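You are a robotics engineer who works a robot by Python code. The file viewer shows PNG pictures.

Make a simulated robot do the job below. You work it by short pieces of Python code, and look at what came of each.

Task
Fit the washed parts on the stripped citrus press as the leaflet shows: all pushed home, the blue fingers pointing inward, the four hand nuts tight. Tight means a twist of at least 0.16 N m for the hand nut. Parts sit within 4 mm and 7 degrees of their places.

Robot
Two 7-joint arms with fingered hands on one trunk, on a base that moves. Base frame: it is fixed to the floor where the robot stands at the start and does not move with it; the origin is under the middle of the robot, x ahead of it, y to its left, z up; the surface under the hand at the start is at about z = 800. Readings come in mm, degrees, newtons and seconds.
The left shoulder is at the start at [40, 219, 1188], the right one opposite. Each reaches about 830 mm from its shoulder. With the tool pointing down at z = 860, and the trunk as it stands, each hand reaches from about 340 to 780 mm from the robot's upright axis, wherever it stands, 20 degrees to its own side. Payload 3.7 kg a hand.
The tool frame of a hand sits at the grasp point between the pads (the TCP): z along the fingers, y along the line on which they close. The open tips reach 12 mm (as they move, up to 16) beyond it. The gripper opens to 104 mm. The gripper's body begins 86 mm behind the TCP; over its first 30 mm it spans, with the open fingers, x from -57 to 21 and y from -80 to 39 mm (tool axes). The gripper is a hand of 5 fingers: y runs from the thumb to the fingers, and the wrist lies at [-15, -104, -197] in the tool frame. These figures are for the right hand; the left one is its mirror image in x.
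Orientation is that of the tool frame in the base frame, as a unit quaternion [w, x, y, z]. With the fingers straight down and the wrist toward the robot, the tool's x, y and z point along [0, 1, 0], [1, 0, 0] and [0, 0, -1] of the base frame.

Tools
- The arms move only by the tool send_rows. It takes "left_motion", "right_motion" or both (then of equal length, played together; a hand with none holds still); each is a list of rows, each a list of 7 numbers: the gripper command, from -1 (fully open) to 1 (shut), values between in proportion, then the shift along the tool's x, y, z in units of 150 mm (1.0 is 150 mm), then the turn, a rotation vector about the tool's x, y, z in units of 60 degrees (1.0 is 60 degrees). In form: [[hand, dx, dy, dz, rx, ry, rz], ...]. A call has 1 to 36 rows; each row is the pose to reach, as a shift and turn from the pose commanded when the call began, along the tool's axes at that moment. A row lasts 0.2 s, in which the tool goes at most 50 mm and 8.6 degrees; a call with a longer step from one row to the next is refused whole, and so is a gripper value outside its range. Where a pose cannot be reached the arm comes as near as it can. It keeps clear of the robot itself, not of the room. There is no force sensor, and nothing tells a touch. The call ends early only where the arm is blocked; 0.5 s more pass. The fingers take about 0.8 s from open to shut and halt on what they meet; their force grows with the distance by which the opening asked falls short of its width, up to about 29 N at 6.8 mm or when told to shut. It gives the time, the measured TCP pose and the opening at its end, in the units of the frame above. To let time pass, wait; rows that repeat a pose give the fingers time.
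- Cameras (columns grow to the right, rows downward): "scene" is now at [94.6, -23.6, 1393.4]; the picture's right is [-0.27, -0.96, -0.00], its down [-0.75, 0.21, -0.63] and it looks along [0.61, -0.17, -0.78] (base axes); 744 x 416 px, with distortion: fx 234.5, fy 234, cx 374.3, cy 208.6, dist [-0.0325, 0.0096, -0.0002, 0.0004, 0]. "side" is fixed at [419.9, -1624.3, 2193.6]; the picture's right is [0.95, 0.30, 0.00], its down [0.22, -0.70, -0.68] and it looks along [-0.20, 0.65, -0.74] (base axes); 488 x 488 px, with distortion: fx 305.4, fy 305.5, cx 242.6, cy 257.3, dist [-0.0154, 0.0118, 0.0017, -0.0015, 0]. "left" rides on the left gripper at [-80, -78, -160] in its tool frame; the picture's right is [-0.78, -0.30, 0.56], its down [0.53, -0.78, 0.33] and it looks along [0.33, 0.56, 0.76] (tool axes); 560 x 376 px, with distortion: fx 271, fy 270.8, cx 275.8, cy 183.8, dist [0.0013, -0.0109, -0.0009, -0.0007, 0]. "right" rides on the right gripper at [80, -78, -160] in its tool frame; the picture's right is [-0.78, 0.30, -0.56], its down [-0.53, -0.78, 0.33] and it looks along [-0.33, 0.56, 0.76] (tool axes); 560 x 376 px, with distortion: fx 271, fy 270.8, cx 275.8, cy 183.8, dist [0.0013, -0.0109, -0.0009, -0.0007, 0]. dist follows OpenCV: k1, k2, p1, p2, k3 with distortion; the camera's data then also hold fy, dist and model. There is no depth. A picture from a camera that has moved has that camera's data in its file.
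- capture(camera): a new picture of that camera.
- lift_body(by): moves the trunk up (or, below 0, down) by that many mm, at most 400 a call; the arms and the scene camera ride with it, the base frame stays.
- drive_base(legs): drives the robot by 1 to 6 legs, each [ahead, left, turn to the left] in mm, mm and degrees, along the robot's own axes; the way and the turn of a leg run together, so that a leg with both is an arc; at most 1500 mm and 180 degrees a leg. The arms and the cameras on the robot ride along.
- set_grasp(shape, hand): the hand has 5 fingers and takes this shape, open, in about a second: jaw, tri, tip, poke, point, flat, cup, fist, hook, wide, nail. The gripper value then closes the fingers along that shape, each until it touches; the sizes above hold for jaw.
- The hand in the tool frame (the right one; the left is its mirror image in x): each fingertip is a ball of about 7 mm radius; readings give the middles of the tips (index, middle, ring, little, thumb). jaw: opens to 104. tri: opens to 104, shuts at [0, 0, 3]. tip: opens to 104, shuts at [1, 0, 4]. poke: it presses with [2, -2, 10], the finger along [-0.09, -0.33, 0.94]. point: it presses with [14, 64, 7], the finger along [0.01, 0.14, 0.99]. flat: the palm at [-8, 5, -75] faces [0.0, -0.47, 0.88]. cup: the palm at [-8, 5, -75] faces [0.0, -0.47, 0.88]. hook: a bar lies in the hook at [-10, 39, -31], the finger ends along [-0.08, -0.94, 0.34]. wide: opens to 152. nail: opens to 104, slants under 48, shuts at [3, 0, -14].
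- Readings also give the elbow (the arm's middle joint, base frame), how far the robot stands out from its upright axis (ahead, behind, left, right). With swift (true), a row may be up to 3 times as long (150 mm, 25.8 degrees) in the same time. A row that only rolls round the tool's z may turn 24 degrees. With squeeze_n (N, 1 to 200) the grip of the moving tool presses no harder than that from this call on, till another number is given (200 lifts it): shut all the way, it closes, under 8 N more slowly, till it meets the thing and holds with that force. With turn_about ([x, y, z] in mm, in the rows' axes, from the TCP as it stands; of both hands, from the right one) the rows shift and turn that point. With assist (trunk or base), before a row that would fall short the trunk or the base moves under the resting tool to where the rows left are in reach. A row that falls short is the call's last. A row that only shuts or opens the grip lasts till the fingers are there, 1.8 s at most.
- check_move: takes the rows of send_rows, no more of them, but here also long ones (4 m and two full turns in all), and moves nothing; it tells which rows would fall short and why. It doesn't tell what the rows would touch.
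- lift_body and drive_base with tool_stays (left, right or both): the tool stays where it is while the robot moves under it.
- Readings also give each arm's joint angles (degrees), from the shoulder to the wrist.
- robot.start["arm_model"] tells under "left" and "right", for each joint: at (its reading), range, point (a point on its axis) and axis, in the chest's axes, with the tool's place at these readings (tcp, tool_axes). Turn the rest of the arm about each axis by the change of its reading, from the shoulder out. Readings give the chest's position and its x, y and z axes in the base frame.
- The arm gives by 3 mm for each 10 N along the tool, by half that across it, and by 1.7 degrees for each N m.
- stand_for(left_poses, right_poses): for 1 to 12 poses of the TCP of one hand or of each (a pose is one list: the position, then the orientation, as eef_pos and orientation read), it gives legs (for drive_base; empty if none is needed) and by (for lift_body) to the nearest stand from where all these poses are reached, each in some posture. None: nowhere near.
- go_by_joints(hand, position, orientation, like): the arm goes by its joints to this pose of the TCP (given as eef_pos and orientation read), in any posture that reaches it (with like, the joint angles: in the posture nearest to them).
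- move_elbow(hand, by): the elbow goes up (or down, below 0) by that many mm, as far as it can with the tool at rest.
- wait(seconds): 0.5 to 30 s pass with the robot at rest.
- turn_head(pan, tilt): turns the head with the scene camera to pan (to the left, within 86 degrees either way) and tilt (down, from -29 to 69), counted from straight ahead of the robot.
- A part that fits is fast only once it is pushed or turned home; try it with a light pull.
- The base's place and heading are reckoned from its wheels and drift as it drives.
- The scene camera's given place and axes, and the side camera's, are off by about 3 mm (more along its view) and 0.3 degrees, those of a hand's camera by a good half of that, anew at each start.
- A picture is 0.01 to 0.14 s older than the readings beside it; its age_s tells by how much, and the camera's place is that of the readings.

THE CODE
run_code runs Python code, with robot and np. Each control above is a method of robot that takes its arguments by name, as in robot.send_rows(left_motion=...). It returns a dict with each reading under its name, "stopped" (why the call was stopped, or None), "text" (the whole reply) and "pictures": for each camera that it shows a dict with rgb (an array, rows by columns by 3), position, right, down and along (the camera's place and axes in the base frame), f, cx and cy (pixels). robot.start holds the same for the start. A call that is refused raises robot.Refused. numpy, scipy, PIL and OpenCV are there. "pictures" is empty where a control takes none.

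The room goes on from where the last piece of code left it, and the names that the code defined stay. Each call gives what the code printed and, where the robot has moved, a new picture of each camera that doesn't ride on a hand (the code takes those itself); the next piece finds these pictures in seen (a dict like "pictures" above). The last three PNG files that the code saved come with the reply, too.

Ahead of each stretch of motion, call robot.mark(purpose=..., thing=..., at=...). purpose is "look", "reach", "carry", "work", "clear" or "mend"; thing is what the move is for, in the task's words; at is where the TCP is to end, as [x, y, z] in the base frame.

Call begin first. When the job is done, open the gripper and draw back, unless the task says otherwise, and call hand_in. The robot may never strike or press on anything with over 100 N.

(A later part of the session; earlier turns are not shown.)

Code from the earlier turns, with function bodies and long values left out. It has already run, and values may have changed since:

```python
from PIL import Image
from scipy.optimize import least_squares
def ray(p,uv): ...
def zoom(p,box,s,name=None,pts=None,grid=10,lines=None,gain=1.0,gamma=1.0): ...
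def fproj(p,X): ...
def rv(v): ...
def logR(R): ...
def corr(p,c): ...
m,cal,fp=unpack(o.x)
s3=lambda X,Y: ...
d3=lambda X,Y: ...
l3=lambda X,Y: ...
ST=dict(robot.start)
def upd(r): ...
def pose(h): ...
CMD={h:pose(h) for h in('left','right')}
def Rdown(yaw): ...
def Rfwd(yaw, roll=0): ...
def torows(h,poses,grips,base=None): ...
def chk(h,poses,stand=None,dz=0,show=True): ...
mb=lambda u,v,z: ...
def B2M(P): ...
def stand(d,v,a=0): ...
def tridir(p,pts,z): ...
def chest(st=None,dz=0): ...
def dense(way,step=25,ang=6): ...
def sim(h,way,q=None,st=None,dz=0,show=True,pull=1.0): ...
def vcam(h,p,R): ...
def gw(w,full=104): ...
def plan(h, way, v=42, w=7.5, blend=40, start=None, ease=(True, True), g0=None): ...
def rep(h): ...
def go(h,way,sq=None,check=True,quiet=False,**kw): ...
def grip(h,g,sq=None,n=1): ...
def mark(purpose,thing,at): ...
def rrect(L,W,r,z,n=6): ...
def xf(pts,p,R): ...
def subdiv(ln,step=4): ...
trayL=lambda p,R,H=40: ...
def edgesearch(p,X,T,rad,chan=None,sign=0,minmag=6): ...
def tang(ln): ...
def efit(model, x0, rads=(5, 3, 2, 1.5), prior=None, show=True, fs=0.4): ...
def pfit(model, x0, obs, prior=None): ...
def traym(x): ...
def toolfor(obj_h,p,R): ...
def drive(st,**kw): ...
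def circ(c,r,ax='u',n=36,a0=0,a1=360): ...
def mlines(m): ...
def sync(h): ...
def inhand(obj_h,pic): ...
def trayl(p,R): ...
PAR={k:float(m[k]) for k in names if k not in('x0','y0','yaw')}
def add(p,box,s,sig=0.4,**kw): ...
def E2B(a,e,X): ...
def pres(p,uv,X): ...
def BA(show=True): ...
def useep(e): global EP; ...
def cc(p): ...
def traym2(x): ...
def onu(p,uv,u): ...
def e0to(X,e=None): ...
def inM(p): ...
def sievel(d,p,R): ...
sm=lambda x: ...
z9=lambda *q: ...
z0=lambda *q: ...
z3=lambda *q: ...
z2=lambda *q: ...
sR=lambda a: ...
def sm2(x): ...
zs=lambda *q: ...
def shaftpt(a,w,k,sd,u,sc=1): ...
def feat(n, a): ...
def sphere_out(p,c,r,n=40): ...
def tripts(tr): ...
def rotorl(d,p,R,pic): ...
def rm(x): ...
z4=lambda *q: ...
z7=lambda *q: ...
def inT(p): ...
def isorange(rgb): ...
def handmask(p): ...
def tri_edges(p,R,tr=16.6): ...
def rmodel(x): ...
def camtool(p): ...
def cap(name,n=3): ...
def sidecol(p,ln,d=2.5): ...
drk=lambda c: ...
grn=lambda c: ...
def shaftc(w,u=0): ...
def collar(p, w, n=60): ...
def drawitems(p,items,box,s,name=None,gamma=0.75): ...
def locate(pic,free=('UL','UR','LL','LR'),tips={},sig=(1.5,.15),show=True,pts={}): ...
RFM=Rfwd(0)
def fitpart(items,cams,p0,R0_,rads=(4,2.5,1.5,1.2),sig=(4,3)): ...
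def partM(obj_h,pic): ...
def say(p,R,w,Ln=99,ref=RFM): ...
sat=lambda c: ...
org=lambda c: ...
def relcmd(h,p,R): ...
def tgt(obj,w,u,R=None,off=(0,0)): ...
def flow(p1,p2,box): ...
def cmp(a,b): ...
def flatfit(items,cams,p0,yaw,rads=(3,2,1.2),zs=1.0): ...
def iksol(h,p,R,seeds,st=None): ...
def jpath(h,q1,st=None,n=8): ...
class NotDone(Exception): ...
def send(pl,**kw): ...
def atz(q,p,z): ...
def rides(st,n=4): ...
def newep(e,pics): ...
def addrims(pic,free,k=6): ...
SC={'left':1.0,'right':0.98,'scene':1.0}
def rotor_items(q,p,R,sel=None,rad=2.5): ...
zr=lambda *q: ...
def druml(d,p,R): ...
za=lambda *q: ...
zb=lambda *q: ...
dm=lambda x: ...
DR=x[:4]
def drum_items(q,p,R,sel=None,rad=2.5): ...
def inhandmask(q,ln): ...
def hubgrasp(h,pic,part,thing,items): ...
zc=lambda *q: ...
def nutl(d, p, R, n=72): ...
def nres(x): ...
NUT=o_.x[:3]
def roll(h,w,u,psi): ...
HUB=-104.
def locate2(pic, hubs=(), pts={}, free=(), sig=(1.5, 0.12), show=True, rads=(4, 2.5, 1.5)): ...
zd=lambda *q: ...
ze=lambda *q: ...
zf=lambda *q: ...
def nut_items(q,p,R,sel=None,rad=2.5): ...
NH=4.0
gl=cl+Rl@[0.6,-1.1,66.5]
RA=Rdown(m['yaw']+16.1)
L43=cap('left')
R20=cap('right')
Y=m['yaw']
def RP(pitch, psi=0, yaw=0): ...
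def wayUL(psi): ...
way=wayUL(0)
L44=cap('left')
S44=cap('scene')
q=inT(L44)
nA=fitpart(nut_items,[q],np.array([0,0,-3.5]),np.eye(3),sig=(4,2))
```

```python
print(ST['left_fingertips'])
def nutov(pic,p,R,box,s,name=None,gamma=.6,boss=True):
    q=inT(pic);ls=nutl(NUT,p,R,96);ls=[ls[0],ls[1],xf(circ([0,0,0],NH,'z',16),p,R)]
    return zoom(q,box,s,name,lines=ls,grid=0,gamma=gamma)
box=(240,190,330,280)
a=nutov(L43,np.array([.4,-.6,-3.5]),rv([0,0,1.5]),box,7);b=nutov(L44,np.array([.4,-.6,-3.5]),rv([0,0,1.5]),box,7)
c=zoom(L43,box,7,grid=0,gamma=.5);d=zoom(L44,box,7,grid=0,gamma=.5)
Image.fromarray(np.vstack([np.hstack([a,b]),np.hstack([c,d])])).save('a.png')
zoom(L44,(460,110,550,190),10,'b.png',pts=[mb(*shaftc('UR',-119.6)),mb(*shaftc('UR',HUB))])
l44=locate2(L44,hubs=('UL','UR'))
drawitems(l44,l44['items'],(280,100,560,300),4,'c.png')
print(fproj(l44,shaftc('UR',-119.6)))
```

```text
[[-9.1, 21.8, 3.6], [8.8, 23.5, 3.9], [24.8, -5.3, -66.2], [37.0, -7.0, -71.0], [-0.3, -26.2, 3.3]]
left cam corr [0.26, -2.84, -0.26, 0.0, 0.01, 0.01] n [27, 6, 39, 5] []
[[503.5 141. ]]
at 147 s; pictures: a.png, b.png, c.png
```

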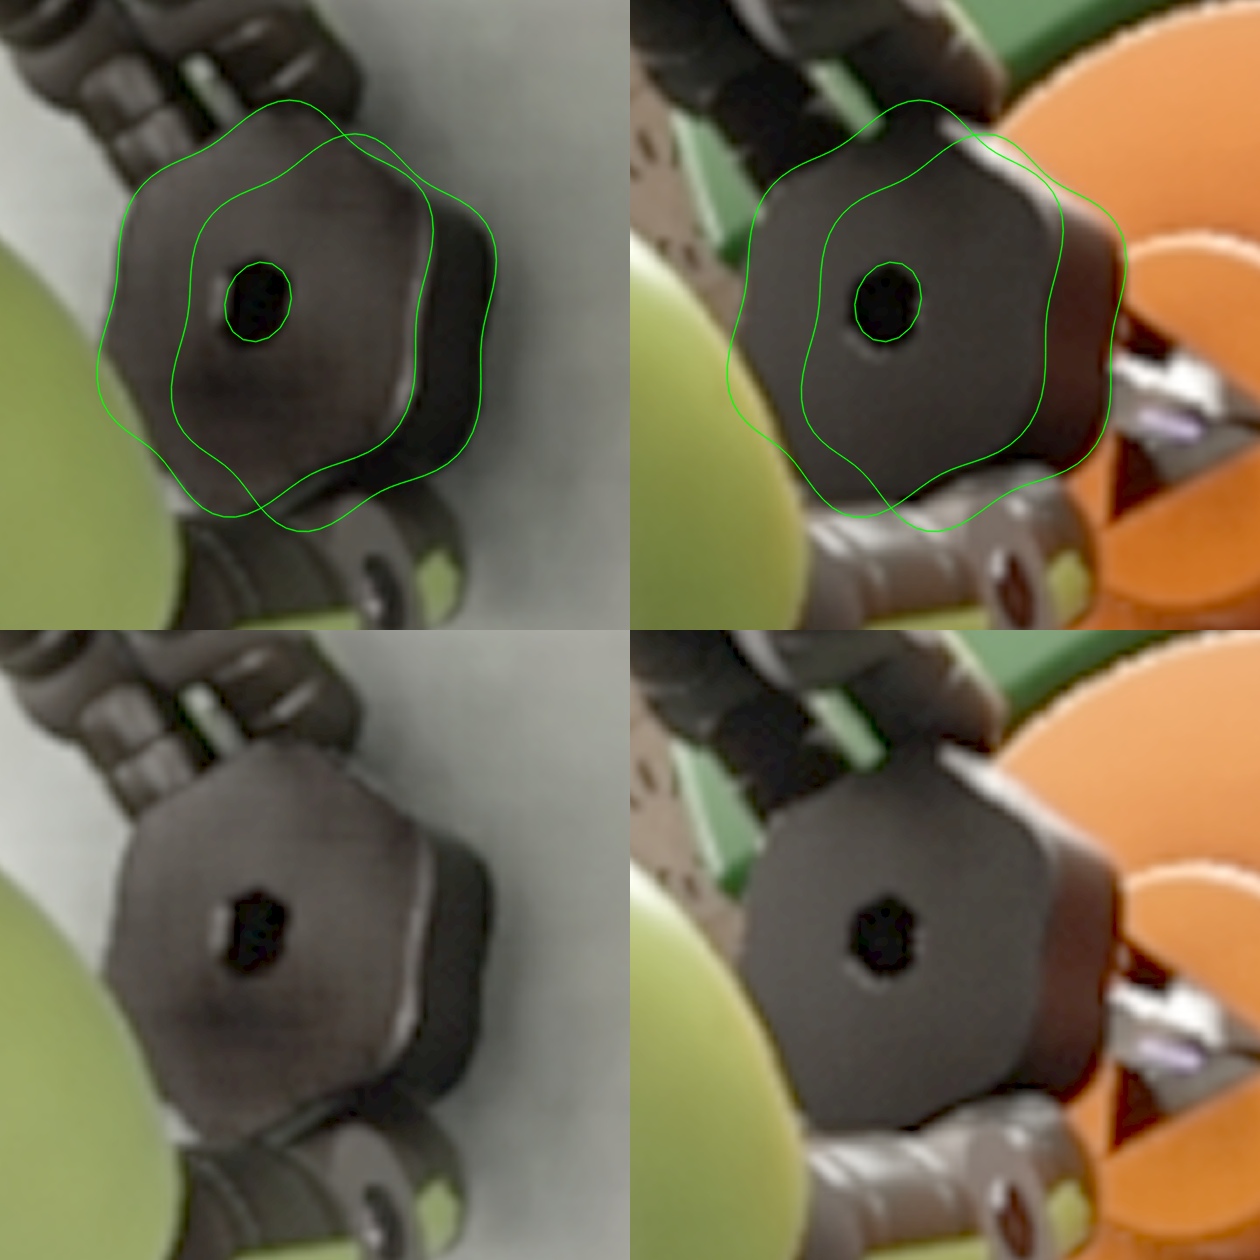

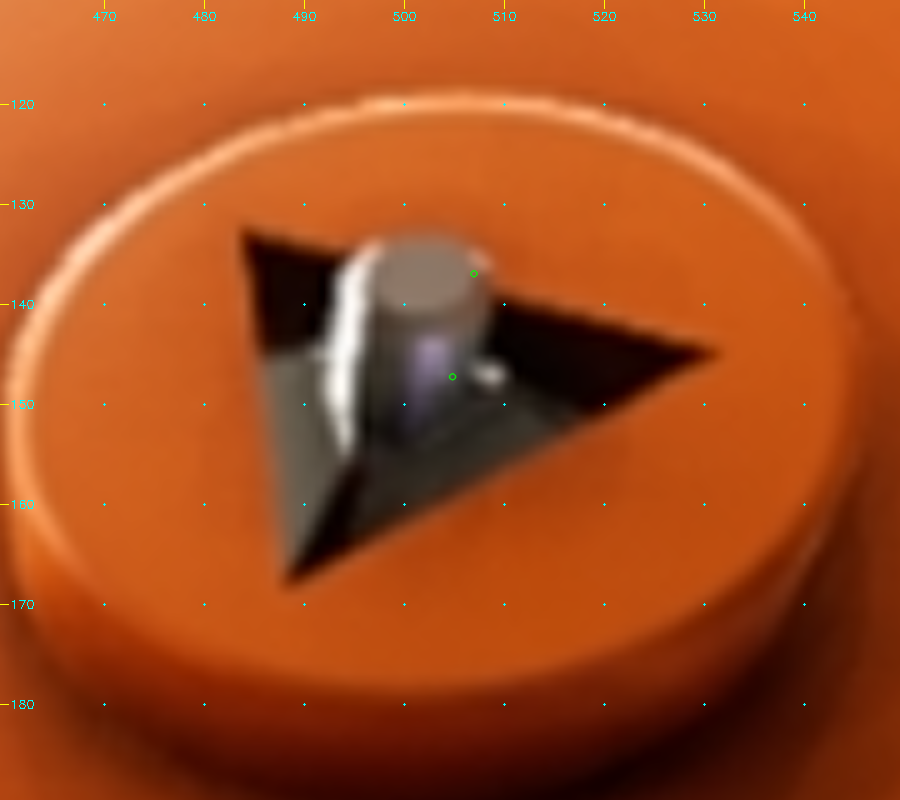

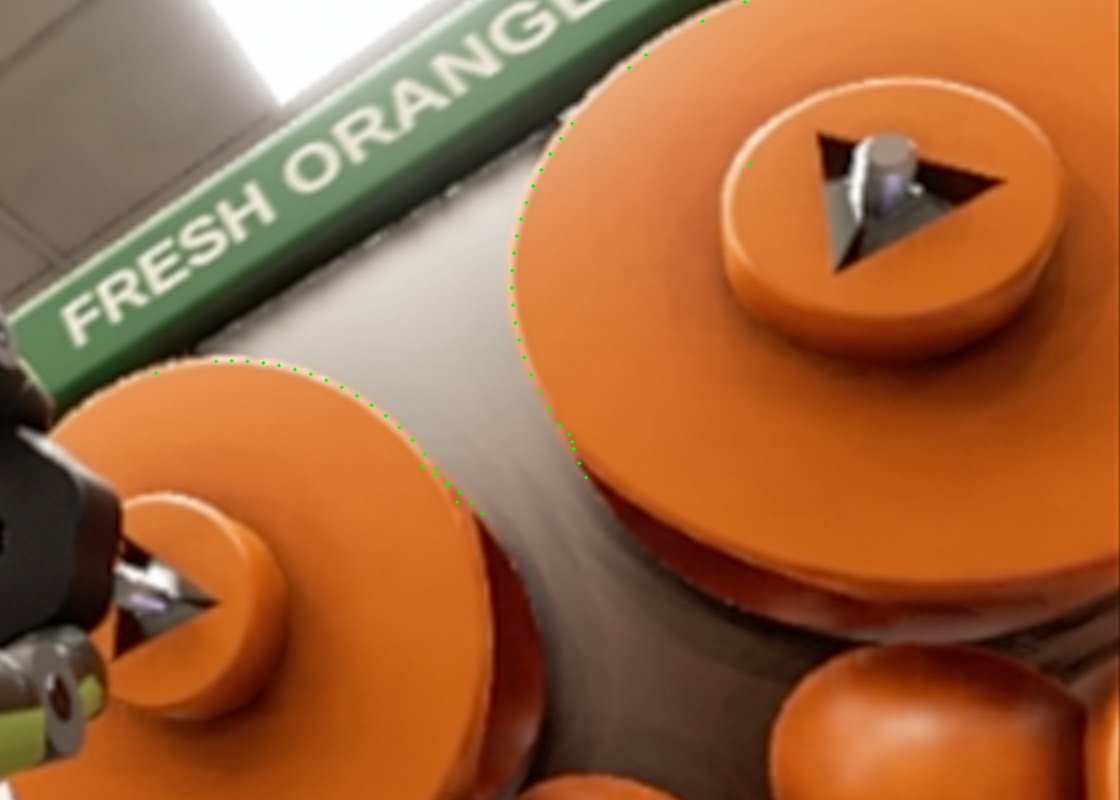

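```python
print(DR,SC,NH); print({k:round(v,2) for k,v in PAR.items()})
zoom(L44,(295,215,365,290),13,'a.png',gamma=.8)
zoom(L44,(490,20,560,100),11,'b.png',gamma=.8)
```

```text
[23.9 21.7 65.  99.8] {'left': 1.0, 'right': 0.98, 'scene': 1.0} 4.0
{'s': 78.04, 'zl': 998.79, 'zu': 1111.17, 'Lt': 119.57, 'ct': 3.86, 'bu': 133.42, 'bw': 197.81, 'bz': 846.78, 'ru': 125.03, 'rw': 125.15, 'rz': 852.29, 'sw': 172.04, 'sz': 874.0, 'pw': 161.58, 'pz': 950.45, 'pl': 69.98, 'cr': 22.15, 'sz2': 1198.38, 'nz': 820.58, 'rtz': 898.38, 'tr': 16.63, 'fz': 857.21, 'nutAu': -105.53, 'nutAv': 283.23, 'nutBu': -201.75, 'nutBv': 45.91, 'nutCu': -61.35, 'nutCv': -288.99, 'nutDu': -267.3, 'nutDv': -462.67, 'rot1u': -226.53, 'rot1v': -79.6, 'rot2u': 157.11, 'rot2v': -397.8, 'drum2u': -125.47, 'drum2v': -440.79, 'fin1u': 34.02, 'fin1v': 477.03, 'fin2u': -227.02, 'fin2v': -228.18, 'drum1u': -249.8, 'drum1v': 234.47, 'rot1a': 12.24, 'drum1a': 43.28, 'drum2a': 50.5, 'rot2a': 35.0, 'x0': 600.11, 'y0': -258.0, 'a0': 7.03, 'x1': 602.68, 'y1': -259.76, 'a1': 6.7, 'scene0': -0.86, 'scene1': 2.83, 'scene2': -3.91, 'scene3': 0.1, 'scene4': -0.08, 'scene5': -0.23, 'side0': 0.19, 'side1': 0.09, 'side2': 0.98, 'side3': -0.03, 'side4': 0.01, 'side5': -0.11, 'left0': 1.0, 'left1': 1.01, 'left2': -1.35, 'left3': 0.06, 'left4': -0.05, 'left5': -0.19, 'right0': 0.04, 'right1': 3.55, 'right2': 2.51, 'right3': 0.03, 'right4': 0.01, 'right5': 0.02, 'rho': 13.16, 'hw': 2.08, 'Ls': 87.89, 'Le': 101.54, 'sc': 0.42, 'dl': 1.2, 'x2': 604.74, 'y2': -260.79, 'a2': 6.59}
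at 147 s; pictures: a.png, b.png
```

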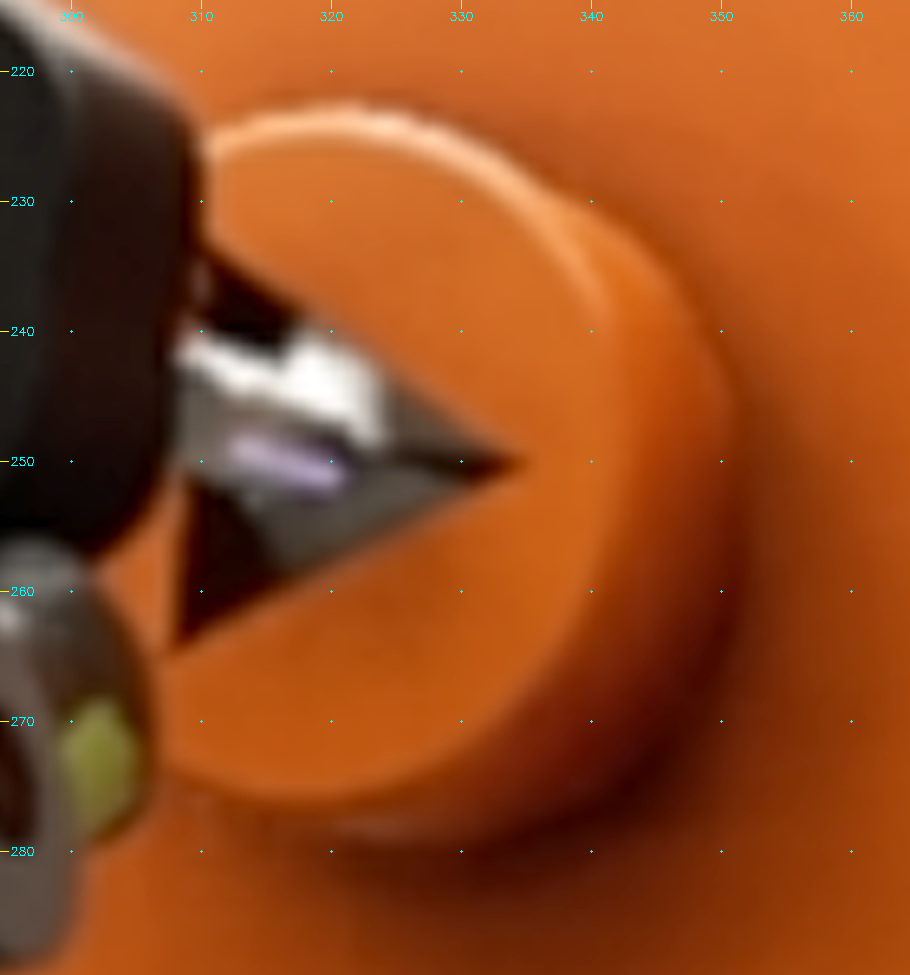

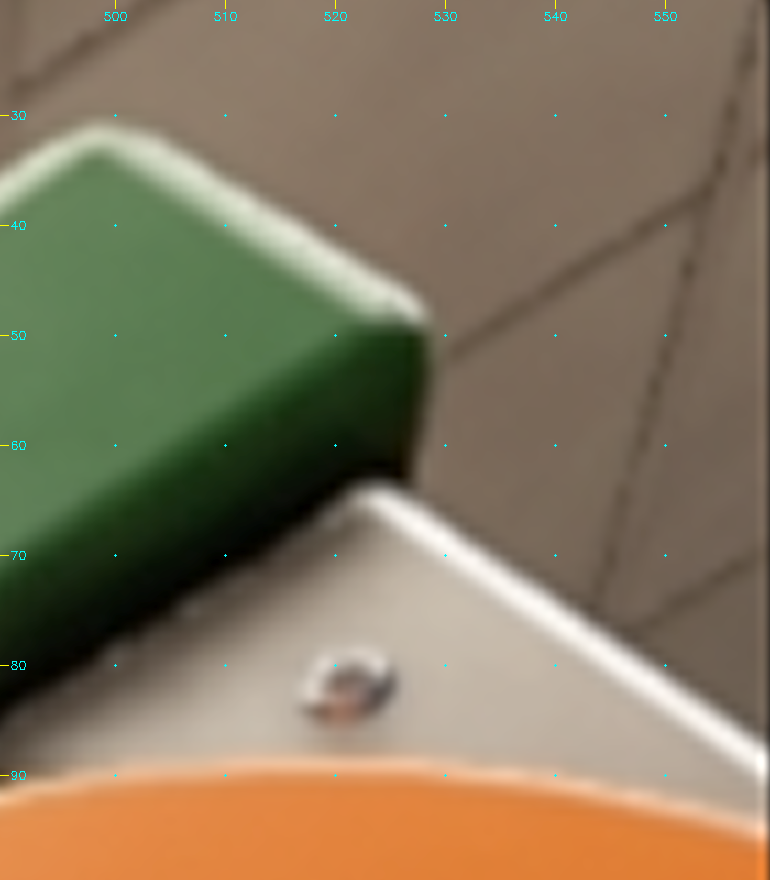

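```python
def corners(w): return xf(np.array(tripts(16.6)),shaftc(w,HUB),RFM)
def locate3(pic,marks,sig=(1.5,.15),show=True):
    # marks: list of (name,uv[,sigma]); name 'ULc' = nearest bore corner
    p0=inM(pic);X=[];U=[];S_=[]
    for mk in marks:
        n_,uv=mk[:2]
        if isinstance(n_,str):
            if n_[2:]=='c': C=corners(n_[:2]);x_=C[np.argmin(np.linalg.norm(fproj(p0,C)-uv,axis=1))]
            elif n_[2:]=='hub': x_=shaftc(n_[:2],HUB)
            else: x_=np.array(feat(n_,PAR),float)[0]
        else: x_=np.array(n_,float)
        X.append(x_);U.append(uv);S_.append(mk[2] if len(mk)>2 else .6)
    X=np.array(X);U=np.array(U,float);S_=np.array(S_)
    f=lambda x:np.r_[x/np.repeat(sig,3),((fproj(corr(p0,x),X)-U)/S_[:,None]).ravel()]
    x=least_squares(f,np.zeros(6),loss='soft_l1').x;q=corr(p0,x)
    if show: print(pic['name'],'corr',x.round(2).tolist(),'res px',(fproj(q,X)-U).round(1).tolist())
    return q
def toolM(q):
    # tool pose in the press frame from a located hand camera
    t=inT(q);Rc=lambda c:np.array([c['right'],c['down'],c['along']]).T
    R=Rc(q)@Rc(t).T;return q['position']-R@t['position'],R
l44=locate3(L44,[('ULc',(335.6,250.2)),('ULc',(307.6,265.2)),('URc',(483.7,132.3)),('URc',(531.8,145)),('URc',(488,168.7)),('URtip',(501.8,137.2),.4),('topR',(521.3,82),.7)])
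tp,tR=toolM(l44);print('tool M',tp.round(1),np.degrees(logR(RFM.T@tR)).round(2),'cmd',B2M(CMD['left'][0]).round(1))
print('stud tip in tool',(tR.T@(shaftc('UL',-119.6)-tp)).round(1))
t=inT(L44)
def holeT(pic,uv,z):
    t=inT(pic);d=ray(t,uv);d=np.array(d).reshape(-1)[-3:];return t['position']+d*(z-t['position'][2])/d[2]
for z in(-5,-3.5,-2): print(holeT(L44,(275.9,233.4),z))
zoom(l44,(280,100,560,300),4,'a.png',lines=[np.vstack([corners(w),corners(w)[:1]]) for w in('UL','UR')]+[circ(shaftc(w,-119.6),3,'x',16) for w in('UL','UR')],grid=0)
```

```text
left corr [1.76, -0.93, 0.89, 0.07, 0.07, 0.1] res px [[-0.4, -0.0], [0.2, -0.4], [-0.2, 0.1], [-0.6, -0.5], [0.1, -0.6], [0.3, 0.7], [0.5, 0.3]]
tool M [-169.2   76.2 1112.2] [ 0.1 -0.2  0.2] cmd [-168.    78.  1111.2]
stud tip in tool [ 2.  -0.9 49.5]
[ 0.1 -1.7 -5. ]
[ 0.9 -1.  -3.5]
[ 1.7 -0.2 -2. ]
at 147 s; pictures: a.png
```

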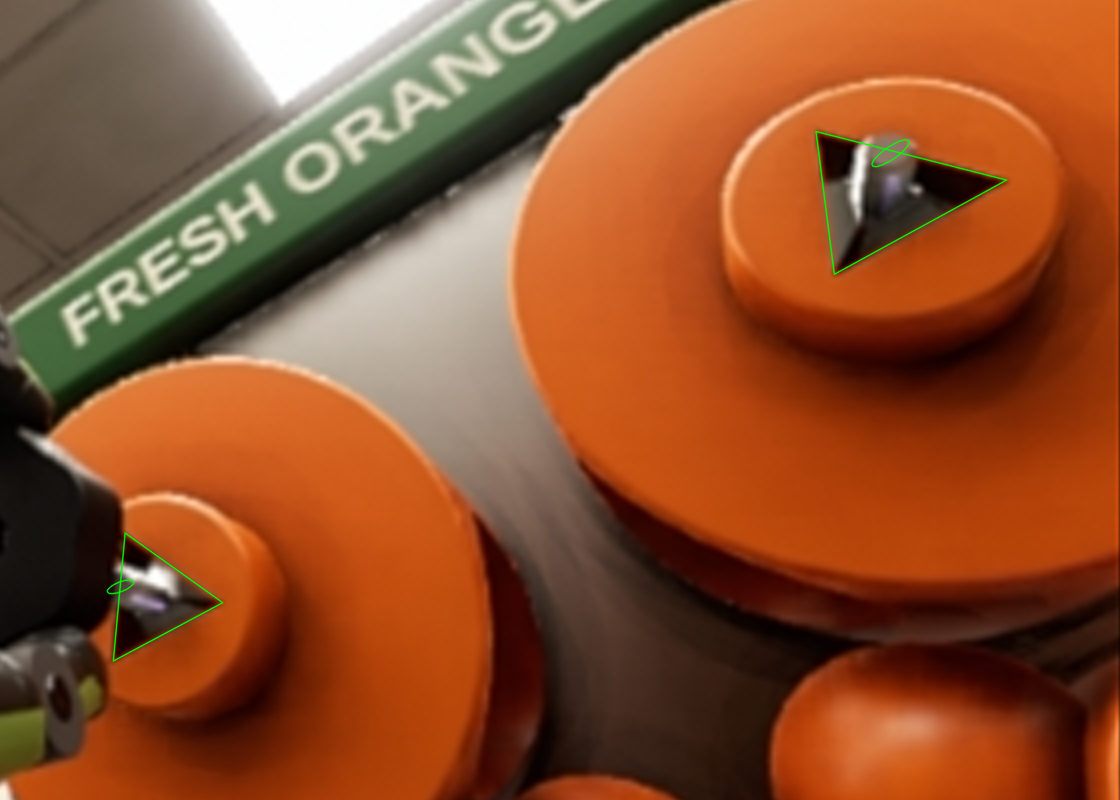

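```python
c0,R0=CMD['left'];cA0=c0+R0@[1.1,0.1,0]
go('left',[(cA0+R0@[0,0,22],R0),(cA0+R0@[0,0,35],R0,dict(v=5))],v=14,blend=4)
L45=cap('left');print(ST['left_fingertips'])
box=(240,190,360,300)
a=nutov(L45,np.array([.9,-1,-3.5]),rv([0,0,2]),box,9,'a.png')
zoom(L45,(440,60,560,180),8,'b.png',gamma=.8)
print(flow(L44,L45,(262,220,290,246)))
```

```text
left t=148.2 p [ 460.3 -196.4 1111.9] dev(tool) [ 1.4  0.6 -3.1] [-0.2 -0.1  0.2] w 32.8 q [ 26.  16. -42. 103. -91. -43.  97.] elb [ 43. -33. 918.] chest z 1186.6
[[-9.1, 21.8, 3.6], [8.8, 23.5, 3.9], [24.8, -5.3, -66.2], [37.0, -7.0, -71.0], [-1.5, -25.9, 2.8]]
[-0.4 -0.5]
at 148 s; pictures: scene, side, a.png, b.png
```

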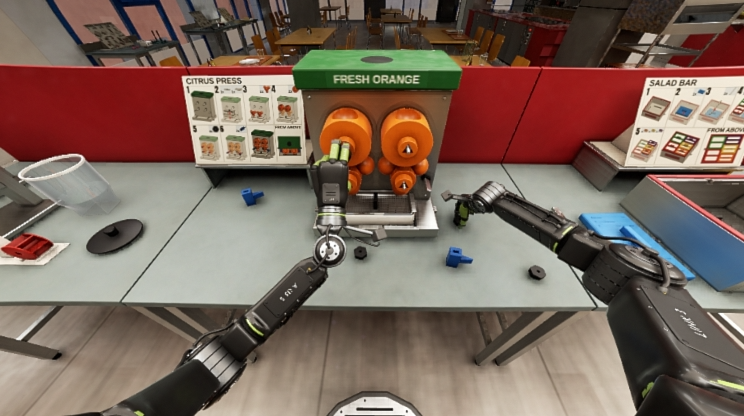

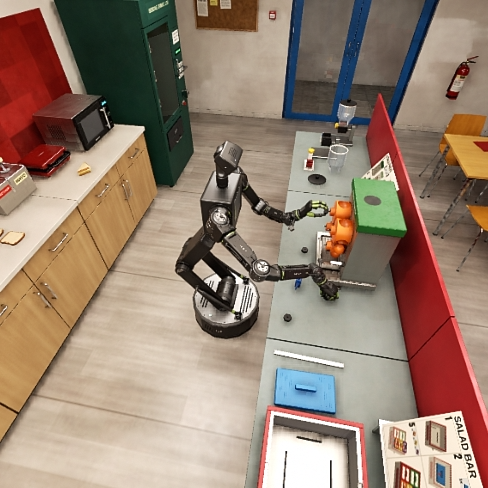

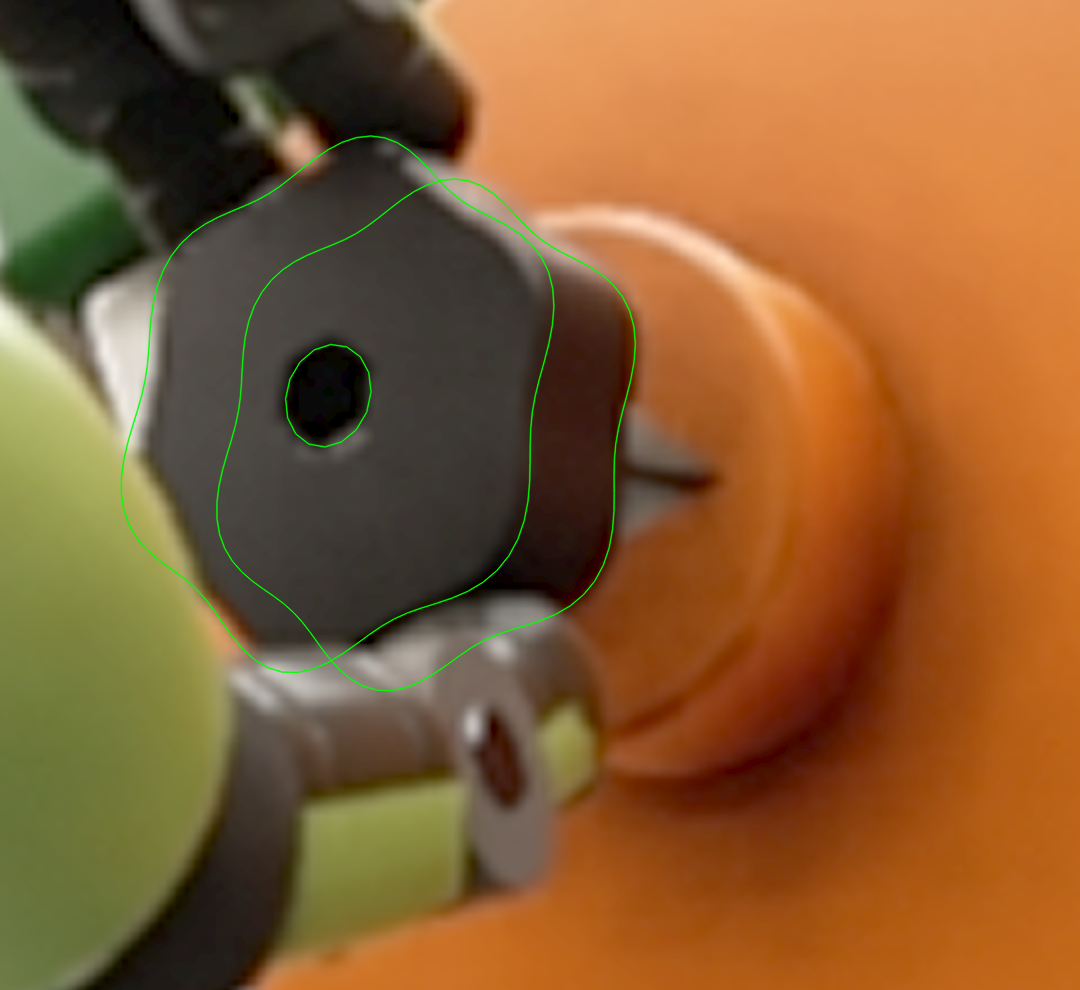

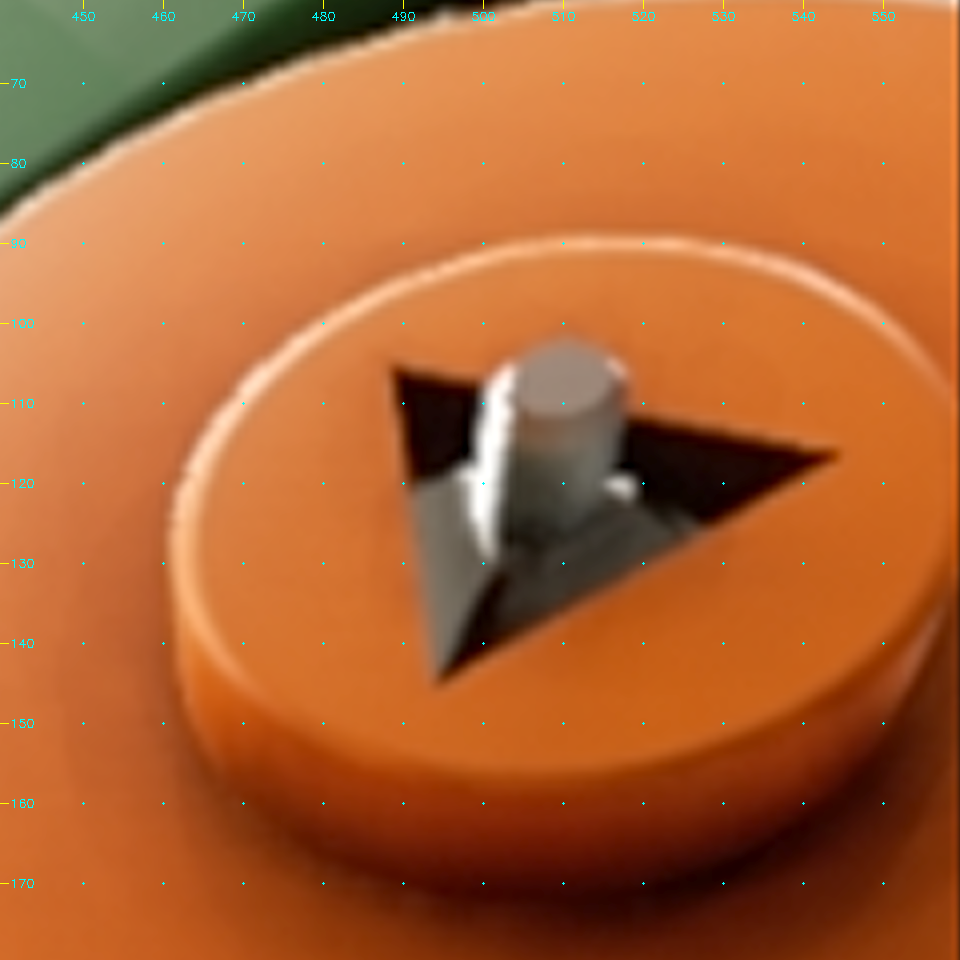

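```python
zoom(L45,(500,0,560,70),10,'a.png',gamma=.8)
l45=locate3(L45,[('ULc',(319.8,243.0)),('URc',(488.3,105.2)),('URc',(545,116.2)),('URc',(494,145.8)),('URtip',(510.2,107),.4)])
tp,tR=toolM(l45);print('tool M',tp.round(1),np.degrees(logR(RFM.T@tR)).round(2),'cmd',B2M(CMD['left'][0]).round(1))
print('stud tip in tool',(tR.T@(shaftc('UL',-119.6)-tp)).round(1))
for z in(-5,-3.5,-2): print(holeT(L45,(275.5,232.9),z))
print(ST['text'])
```

```text
left corr [3.61, -0.22, 2.83, 0.05, -0.0, 0.04] res px [[0.1, -0.3], [-0.0, -0.2], [-0.4, -0.0], [-0.1, -0.7], [0.3, 0.8]]
tool M [-135.3   77.7 1112.2] [-0.   0.1  0.1] cmd [-133.    79.1 1111.3]
stud tip in tool [ 0.3 -1.1 15.7]
[ 0.3 -1.2 -5. ]
[ 1.1 -0.5 -3.5]
[ 1.9  0.3 -2. ]
time: 148.2
left_eef_pos: [460.3, -196.4, 1111.9]
left_orientation: [0.471, 0.471, 0.526, 0.529]
left_width: 32.8
left_shape: tri
left_fingertips: [[-9.1, 21.8, 3.6], [8.8, 23.5, 3.9], [24.8, -5.3, -66.2], [37.0, -7.0, -71.0], [-1.5, -25.9, 2.8]]
left_joint angles: [26.4, 15.6, -41.5, 103.4, -91.1, -43.4, 97.4]
left_elbow: [43.2, -32.8, 917.7]
right_eef_pos: [572.7, -556.2, 817.5]
right_orientation: [-0.002, 0.722, 0.692, 0.0]
right_width: 32.9
right_shape: tri
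right_fingertips: [[9.9, 23.1, 3.5], [-9.3, 23.0, 3.5], [-25.7, -5.6, -65.9], [-37.2, -5.2, -70.4], [0.0, -26.7, 2.6]]
right_joint angles: [65.5, 37.1, -78.0, 62.8, 47.7, -49.6, 46.6]
right_elbow: [215.1, -704.1, 1083.2]
left joints allow a turn about the tool's z of: [300.0, -60.0]
trunk travel left (down, up): [-425.0, 47.0]
robot x, y, heading: [-111.8, -342.2, 6.8]
stands out: [715.0, 327.0, 361.0, 465.0]
chest position: [-110.6, -343.9, 1186.6]
chest axes: [[0.9931, 0.1175, -0.0025], [-0.1175, 0.9931, 0.0012], [0.0026, -0.0009, 1.0]]
head pan, tilt: [0.1, 43.9]
at 148 s; pictures: a.png
```

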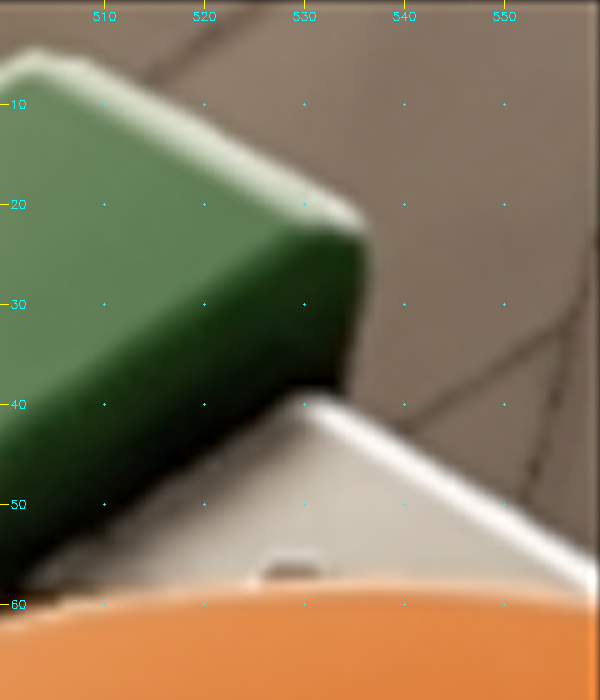

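```python
def rollposes(ax,R0,off,a0,a1,f0,f1,step=22.,ease=True):
    # ax: point of the stud's axis (base, command space); off: nut middle in the tool; f: feed along the axis
    D=abs(a1-a0);n=max(int(np.ceil(D/step-1.1)),0);st=np.array(([.55]+[1]*n+[.55]) if ease else [1]*max(1,int(np.ceil(D/step))),float)
    t=np.cumsum(st)/st.sum();out=[]
    for s_ in t:
        R=R0@rv([0,0,a0+(a1-a0)*s_]);out.append((ax+R0[:,2]*(f0+(f1-f0)*s_)-R@[off[0],off[1],0],R))
    return out
c1,R1_=CMD['left'];offA=(0.6,-0.9);axA=c1+R1_@[offA[0],offA[1],0]
P=rollposes(axA,R1_,offA,0,240,0,3)
rows=torows('left',P,[1.]*len(P));print(np.round(rows,3).tolist())
print(robot.check_move(left_motion=rows)['text'])
```

```text
[[1.0, -0.001, -0.001, 0.001, -0.0, 0.0, 0.198], [1.0, -0.003, -0.003, 0.003, 0.0, -0.0, 0.559], [1.0, -0.003, -0.006, 0.005, 0.0, 0.0, 0.919], [1.0, -0.003, -0.009, 0.006, -0.0, -0.0, 1.279], [1.0, -0.001, -0.011, 0.008, 0.0, 0.0, 1.64], [1.0, 0.001, -0.012, 0.01, 0.0, 0.0, 2.0], [1.0, 0.003, -0.013, 0.012, -0.0, 0.0, 2.36], [1.0, 0.006, -0.013, 0.014, 0.0, 0.0, 2.721], [1.0, 0.008, -0.012, 0.015, -0.0, -0.0, 3.081], [1.0, 0.01, -0.01, 0.017, -0.0, -0.0, 3.441], [1.0, 0.011, -0.007, 0.019, -0.0, 0.0, 3.802], [1.0, 0.011, -0.006, 0.02, -0.0, -0.0, 4.0]]
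every row is in reach
left fingertips at the last pose, as now bent (base frame): [[465.0, -171.0, 1108.0], [466.0, -180.0, 1092.0], [400.0, -220.0, 1092.0], [396.0, -227.0, 1082.0], [469.0, -217.0, 1125.0]]
at 148 s; pictures: scene, side
```

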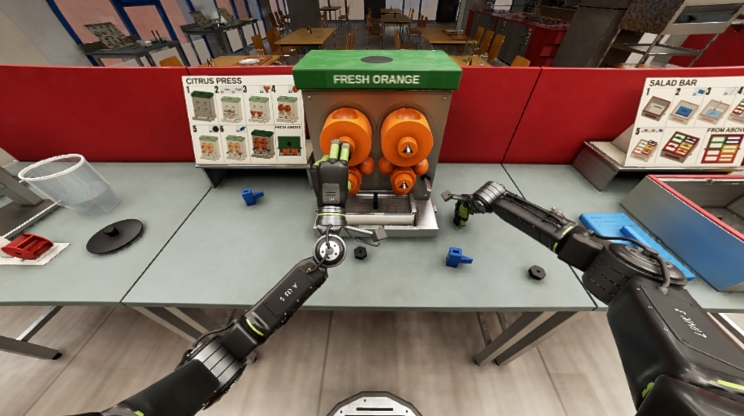

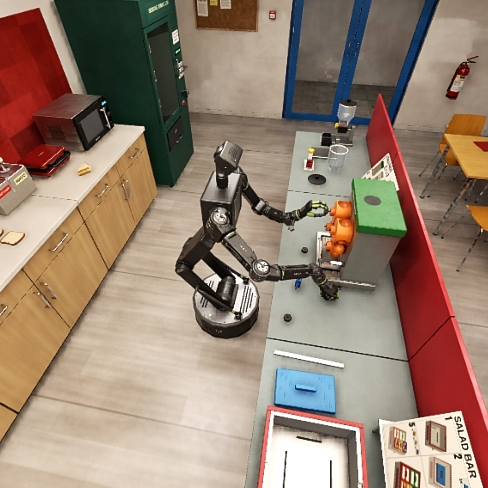

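```python
mark('work','hand nut (upper left): screw on',P[-1][0])
send({'left':(P,[1.]*len(P))})
L46=cap('left');S46=cap('scene');print(ST['left_fingertips'],ST.get("left joints allow a turn about the tool's z of"))
box=(240,190,360,300)
a=nutov(L46,np.array([.9,-1,-3.5]),rv([0,0,2]),box,9,'a.png')
zoom(L46,(0,0,560,376),2,'b.png',gamma=.8,grid=0)
zoom(S46,(280,100,420,220),8,'c.png',grid=0,gamma=.8)
print(flow(L44,L46,(262,220,290,246)))
```

```text
left t=151.1 p [ 464.6 -194.  1113.1] dev(tool) [-3.1  0.1 -1.5] [ 0.3 -0.4  0.3] w 30.6 q [ 117.    2. -127.  100.   53.  -97. -114.] elb [ 186.  -87. 1321.] chest z 1185.8
[[-8.9, 21.0, 3.7], [9.1, 22.2, 2.9], [24.8, -5.3, -66.2], [37.0, -7.0, -71.0], [-0.2, -26.3, 2.8]] [60.0, -220.0]
[2.7 1.6]
at 151 s; pictures: scene, side, a.png, b.png, c.png
```

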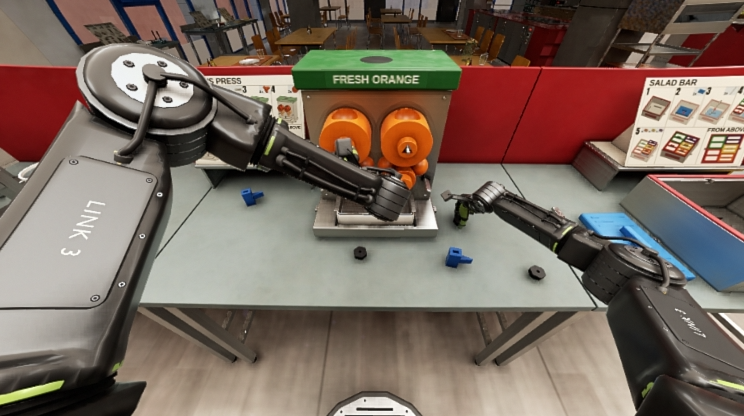

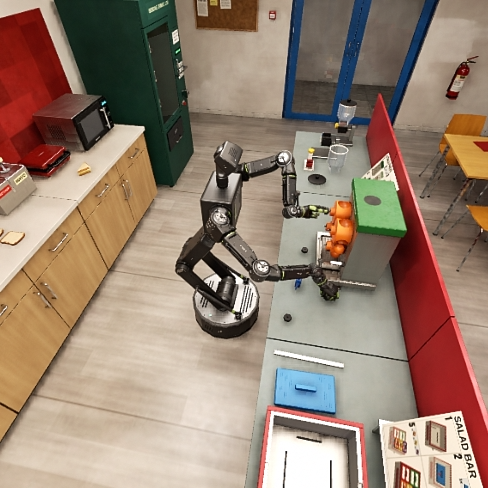

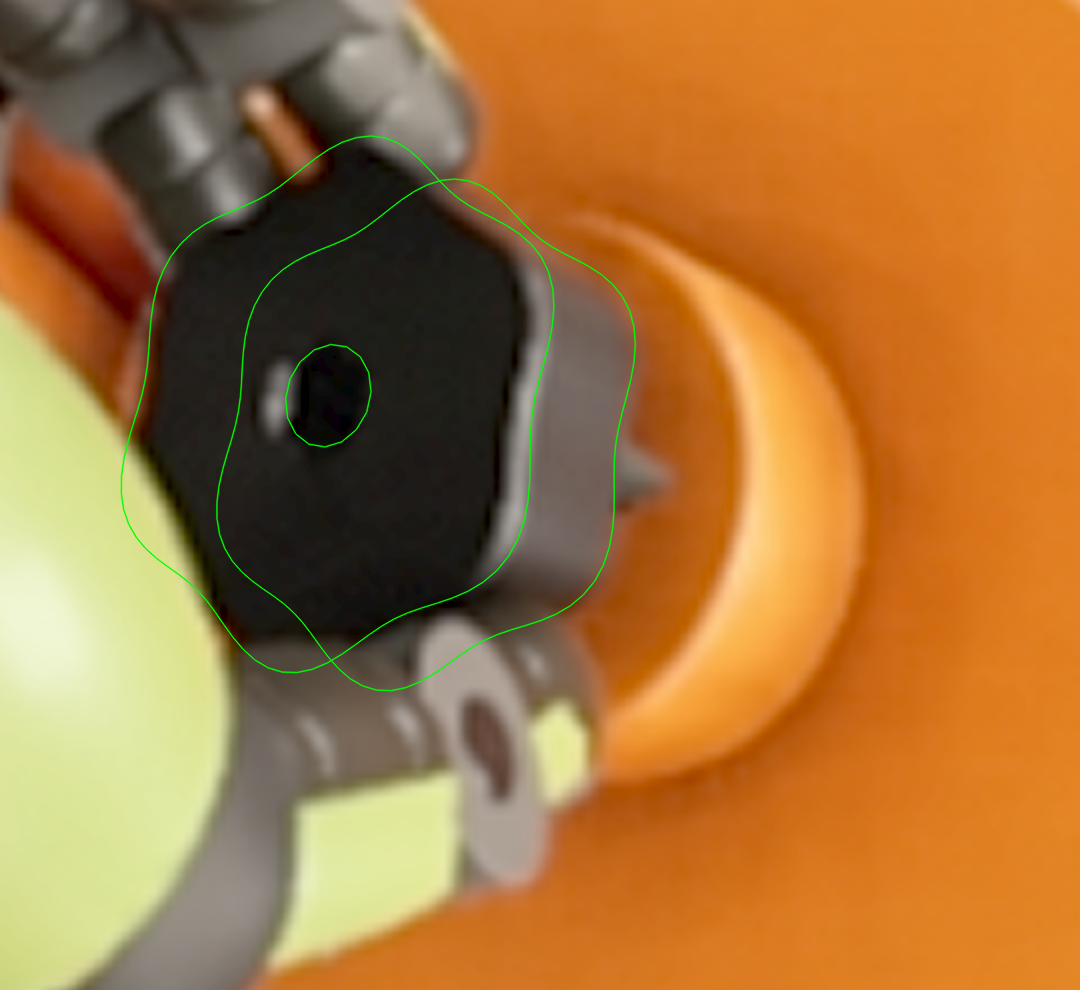

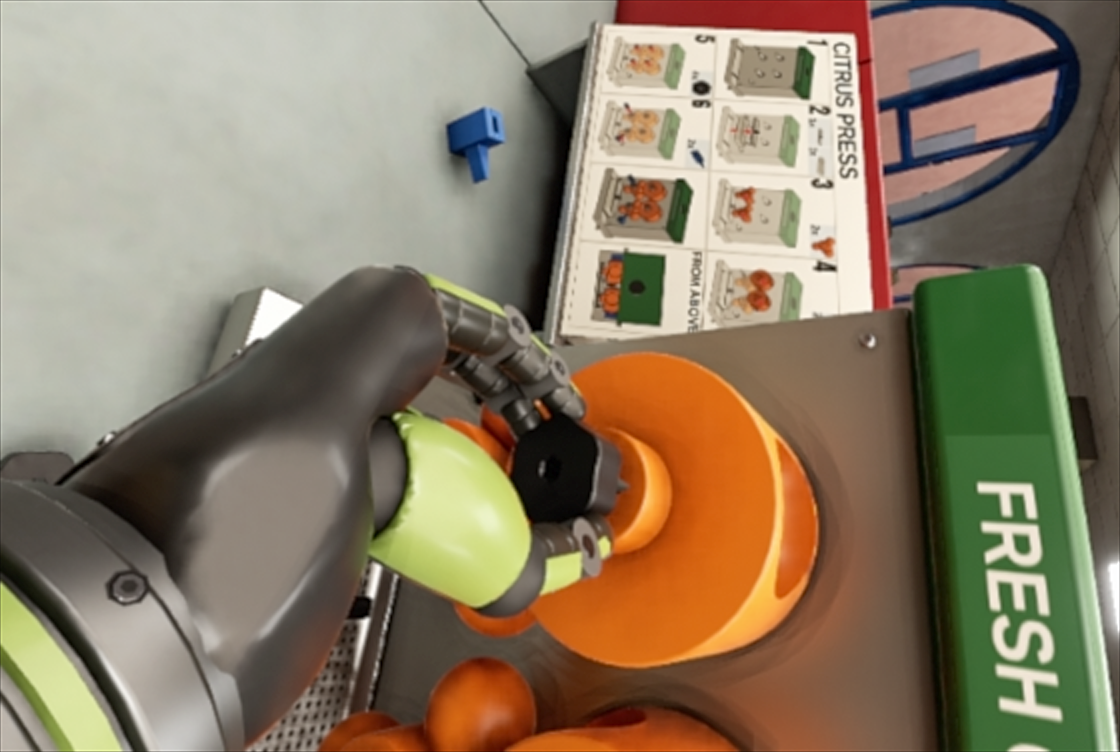

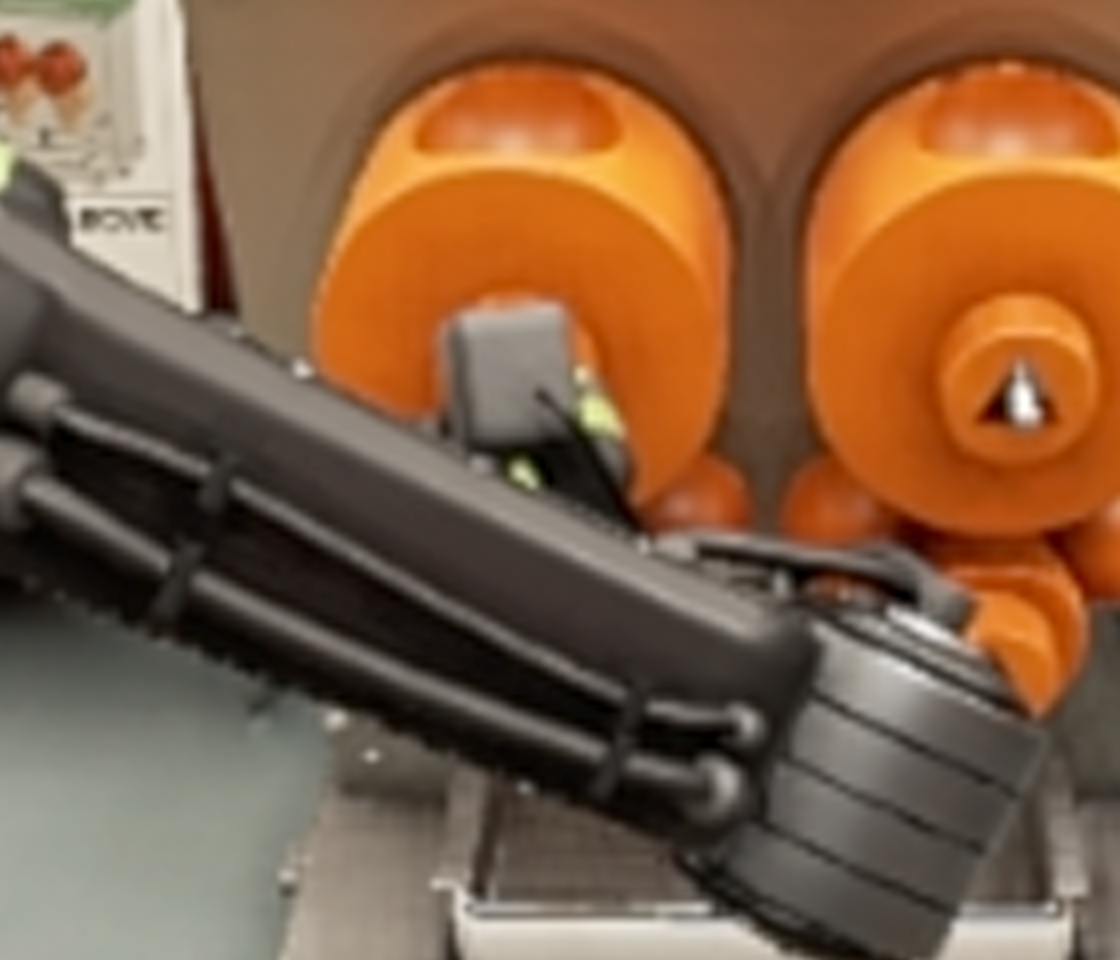

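```python
q=inM(L46)
def drumlines(w): 
    ls=druml(DR,shaftc(w,HUB),RFM);return ls[:4]+[np.vstack([corners(w),corners(w)[:1]])]
zoom(q,(250,150,450,350),6,'a.png',lines=drumlines('UL'),pts=np.array(feat('topL',PAR)),gamma=.8,grid=20)
zoom(L46,(420,155,450,185),20,'b.png')
zoom(L46,(295,205,345,285),12,'c.png')
tp,tR=toolM(q);print(tp.round(1),np.degrees(logR((RFM@rv([0,0,240])).T@tR)).round(2),(tR.T@(shaftc('UL',-119.6)-tp)).round(1))
```

```text
[-133.1   80.1 1112.4] [ 0.4 -0.5  0.3] [ 2.2 -1.1 13.4]
at 151 s; pictures: a.png, b.png, c.png
```

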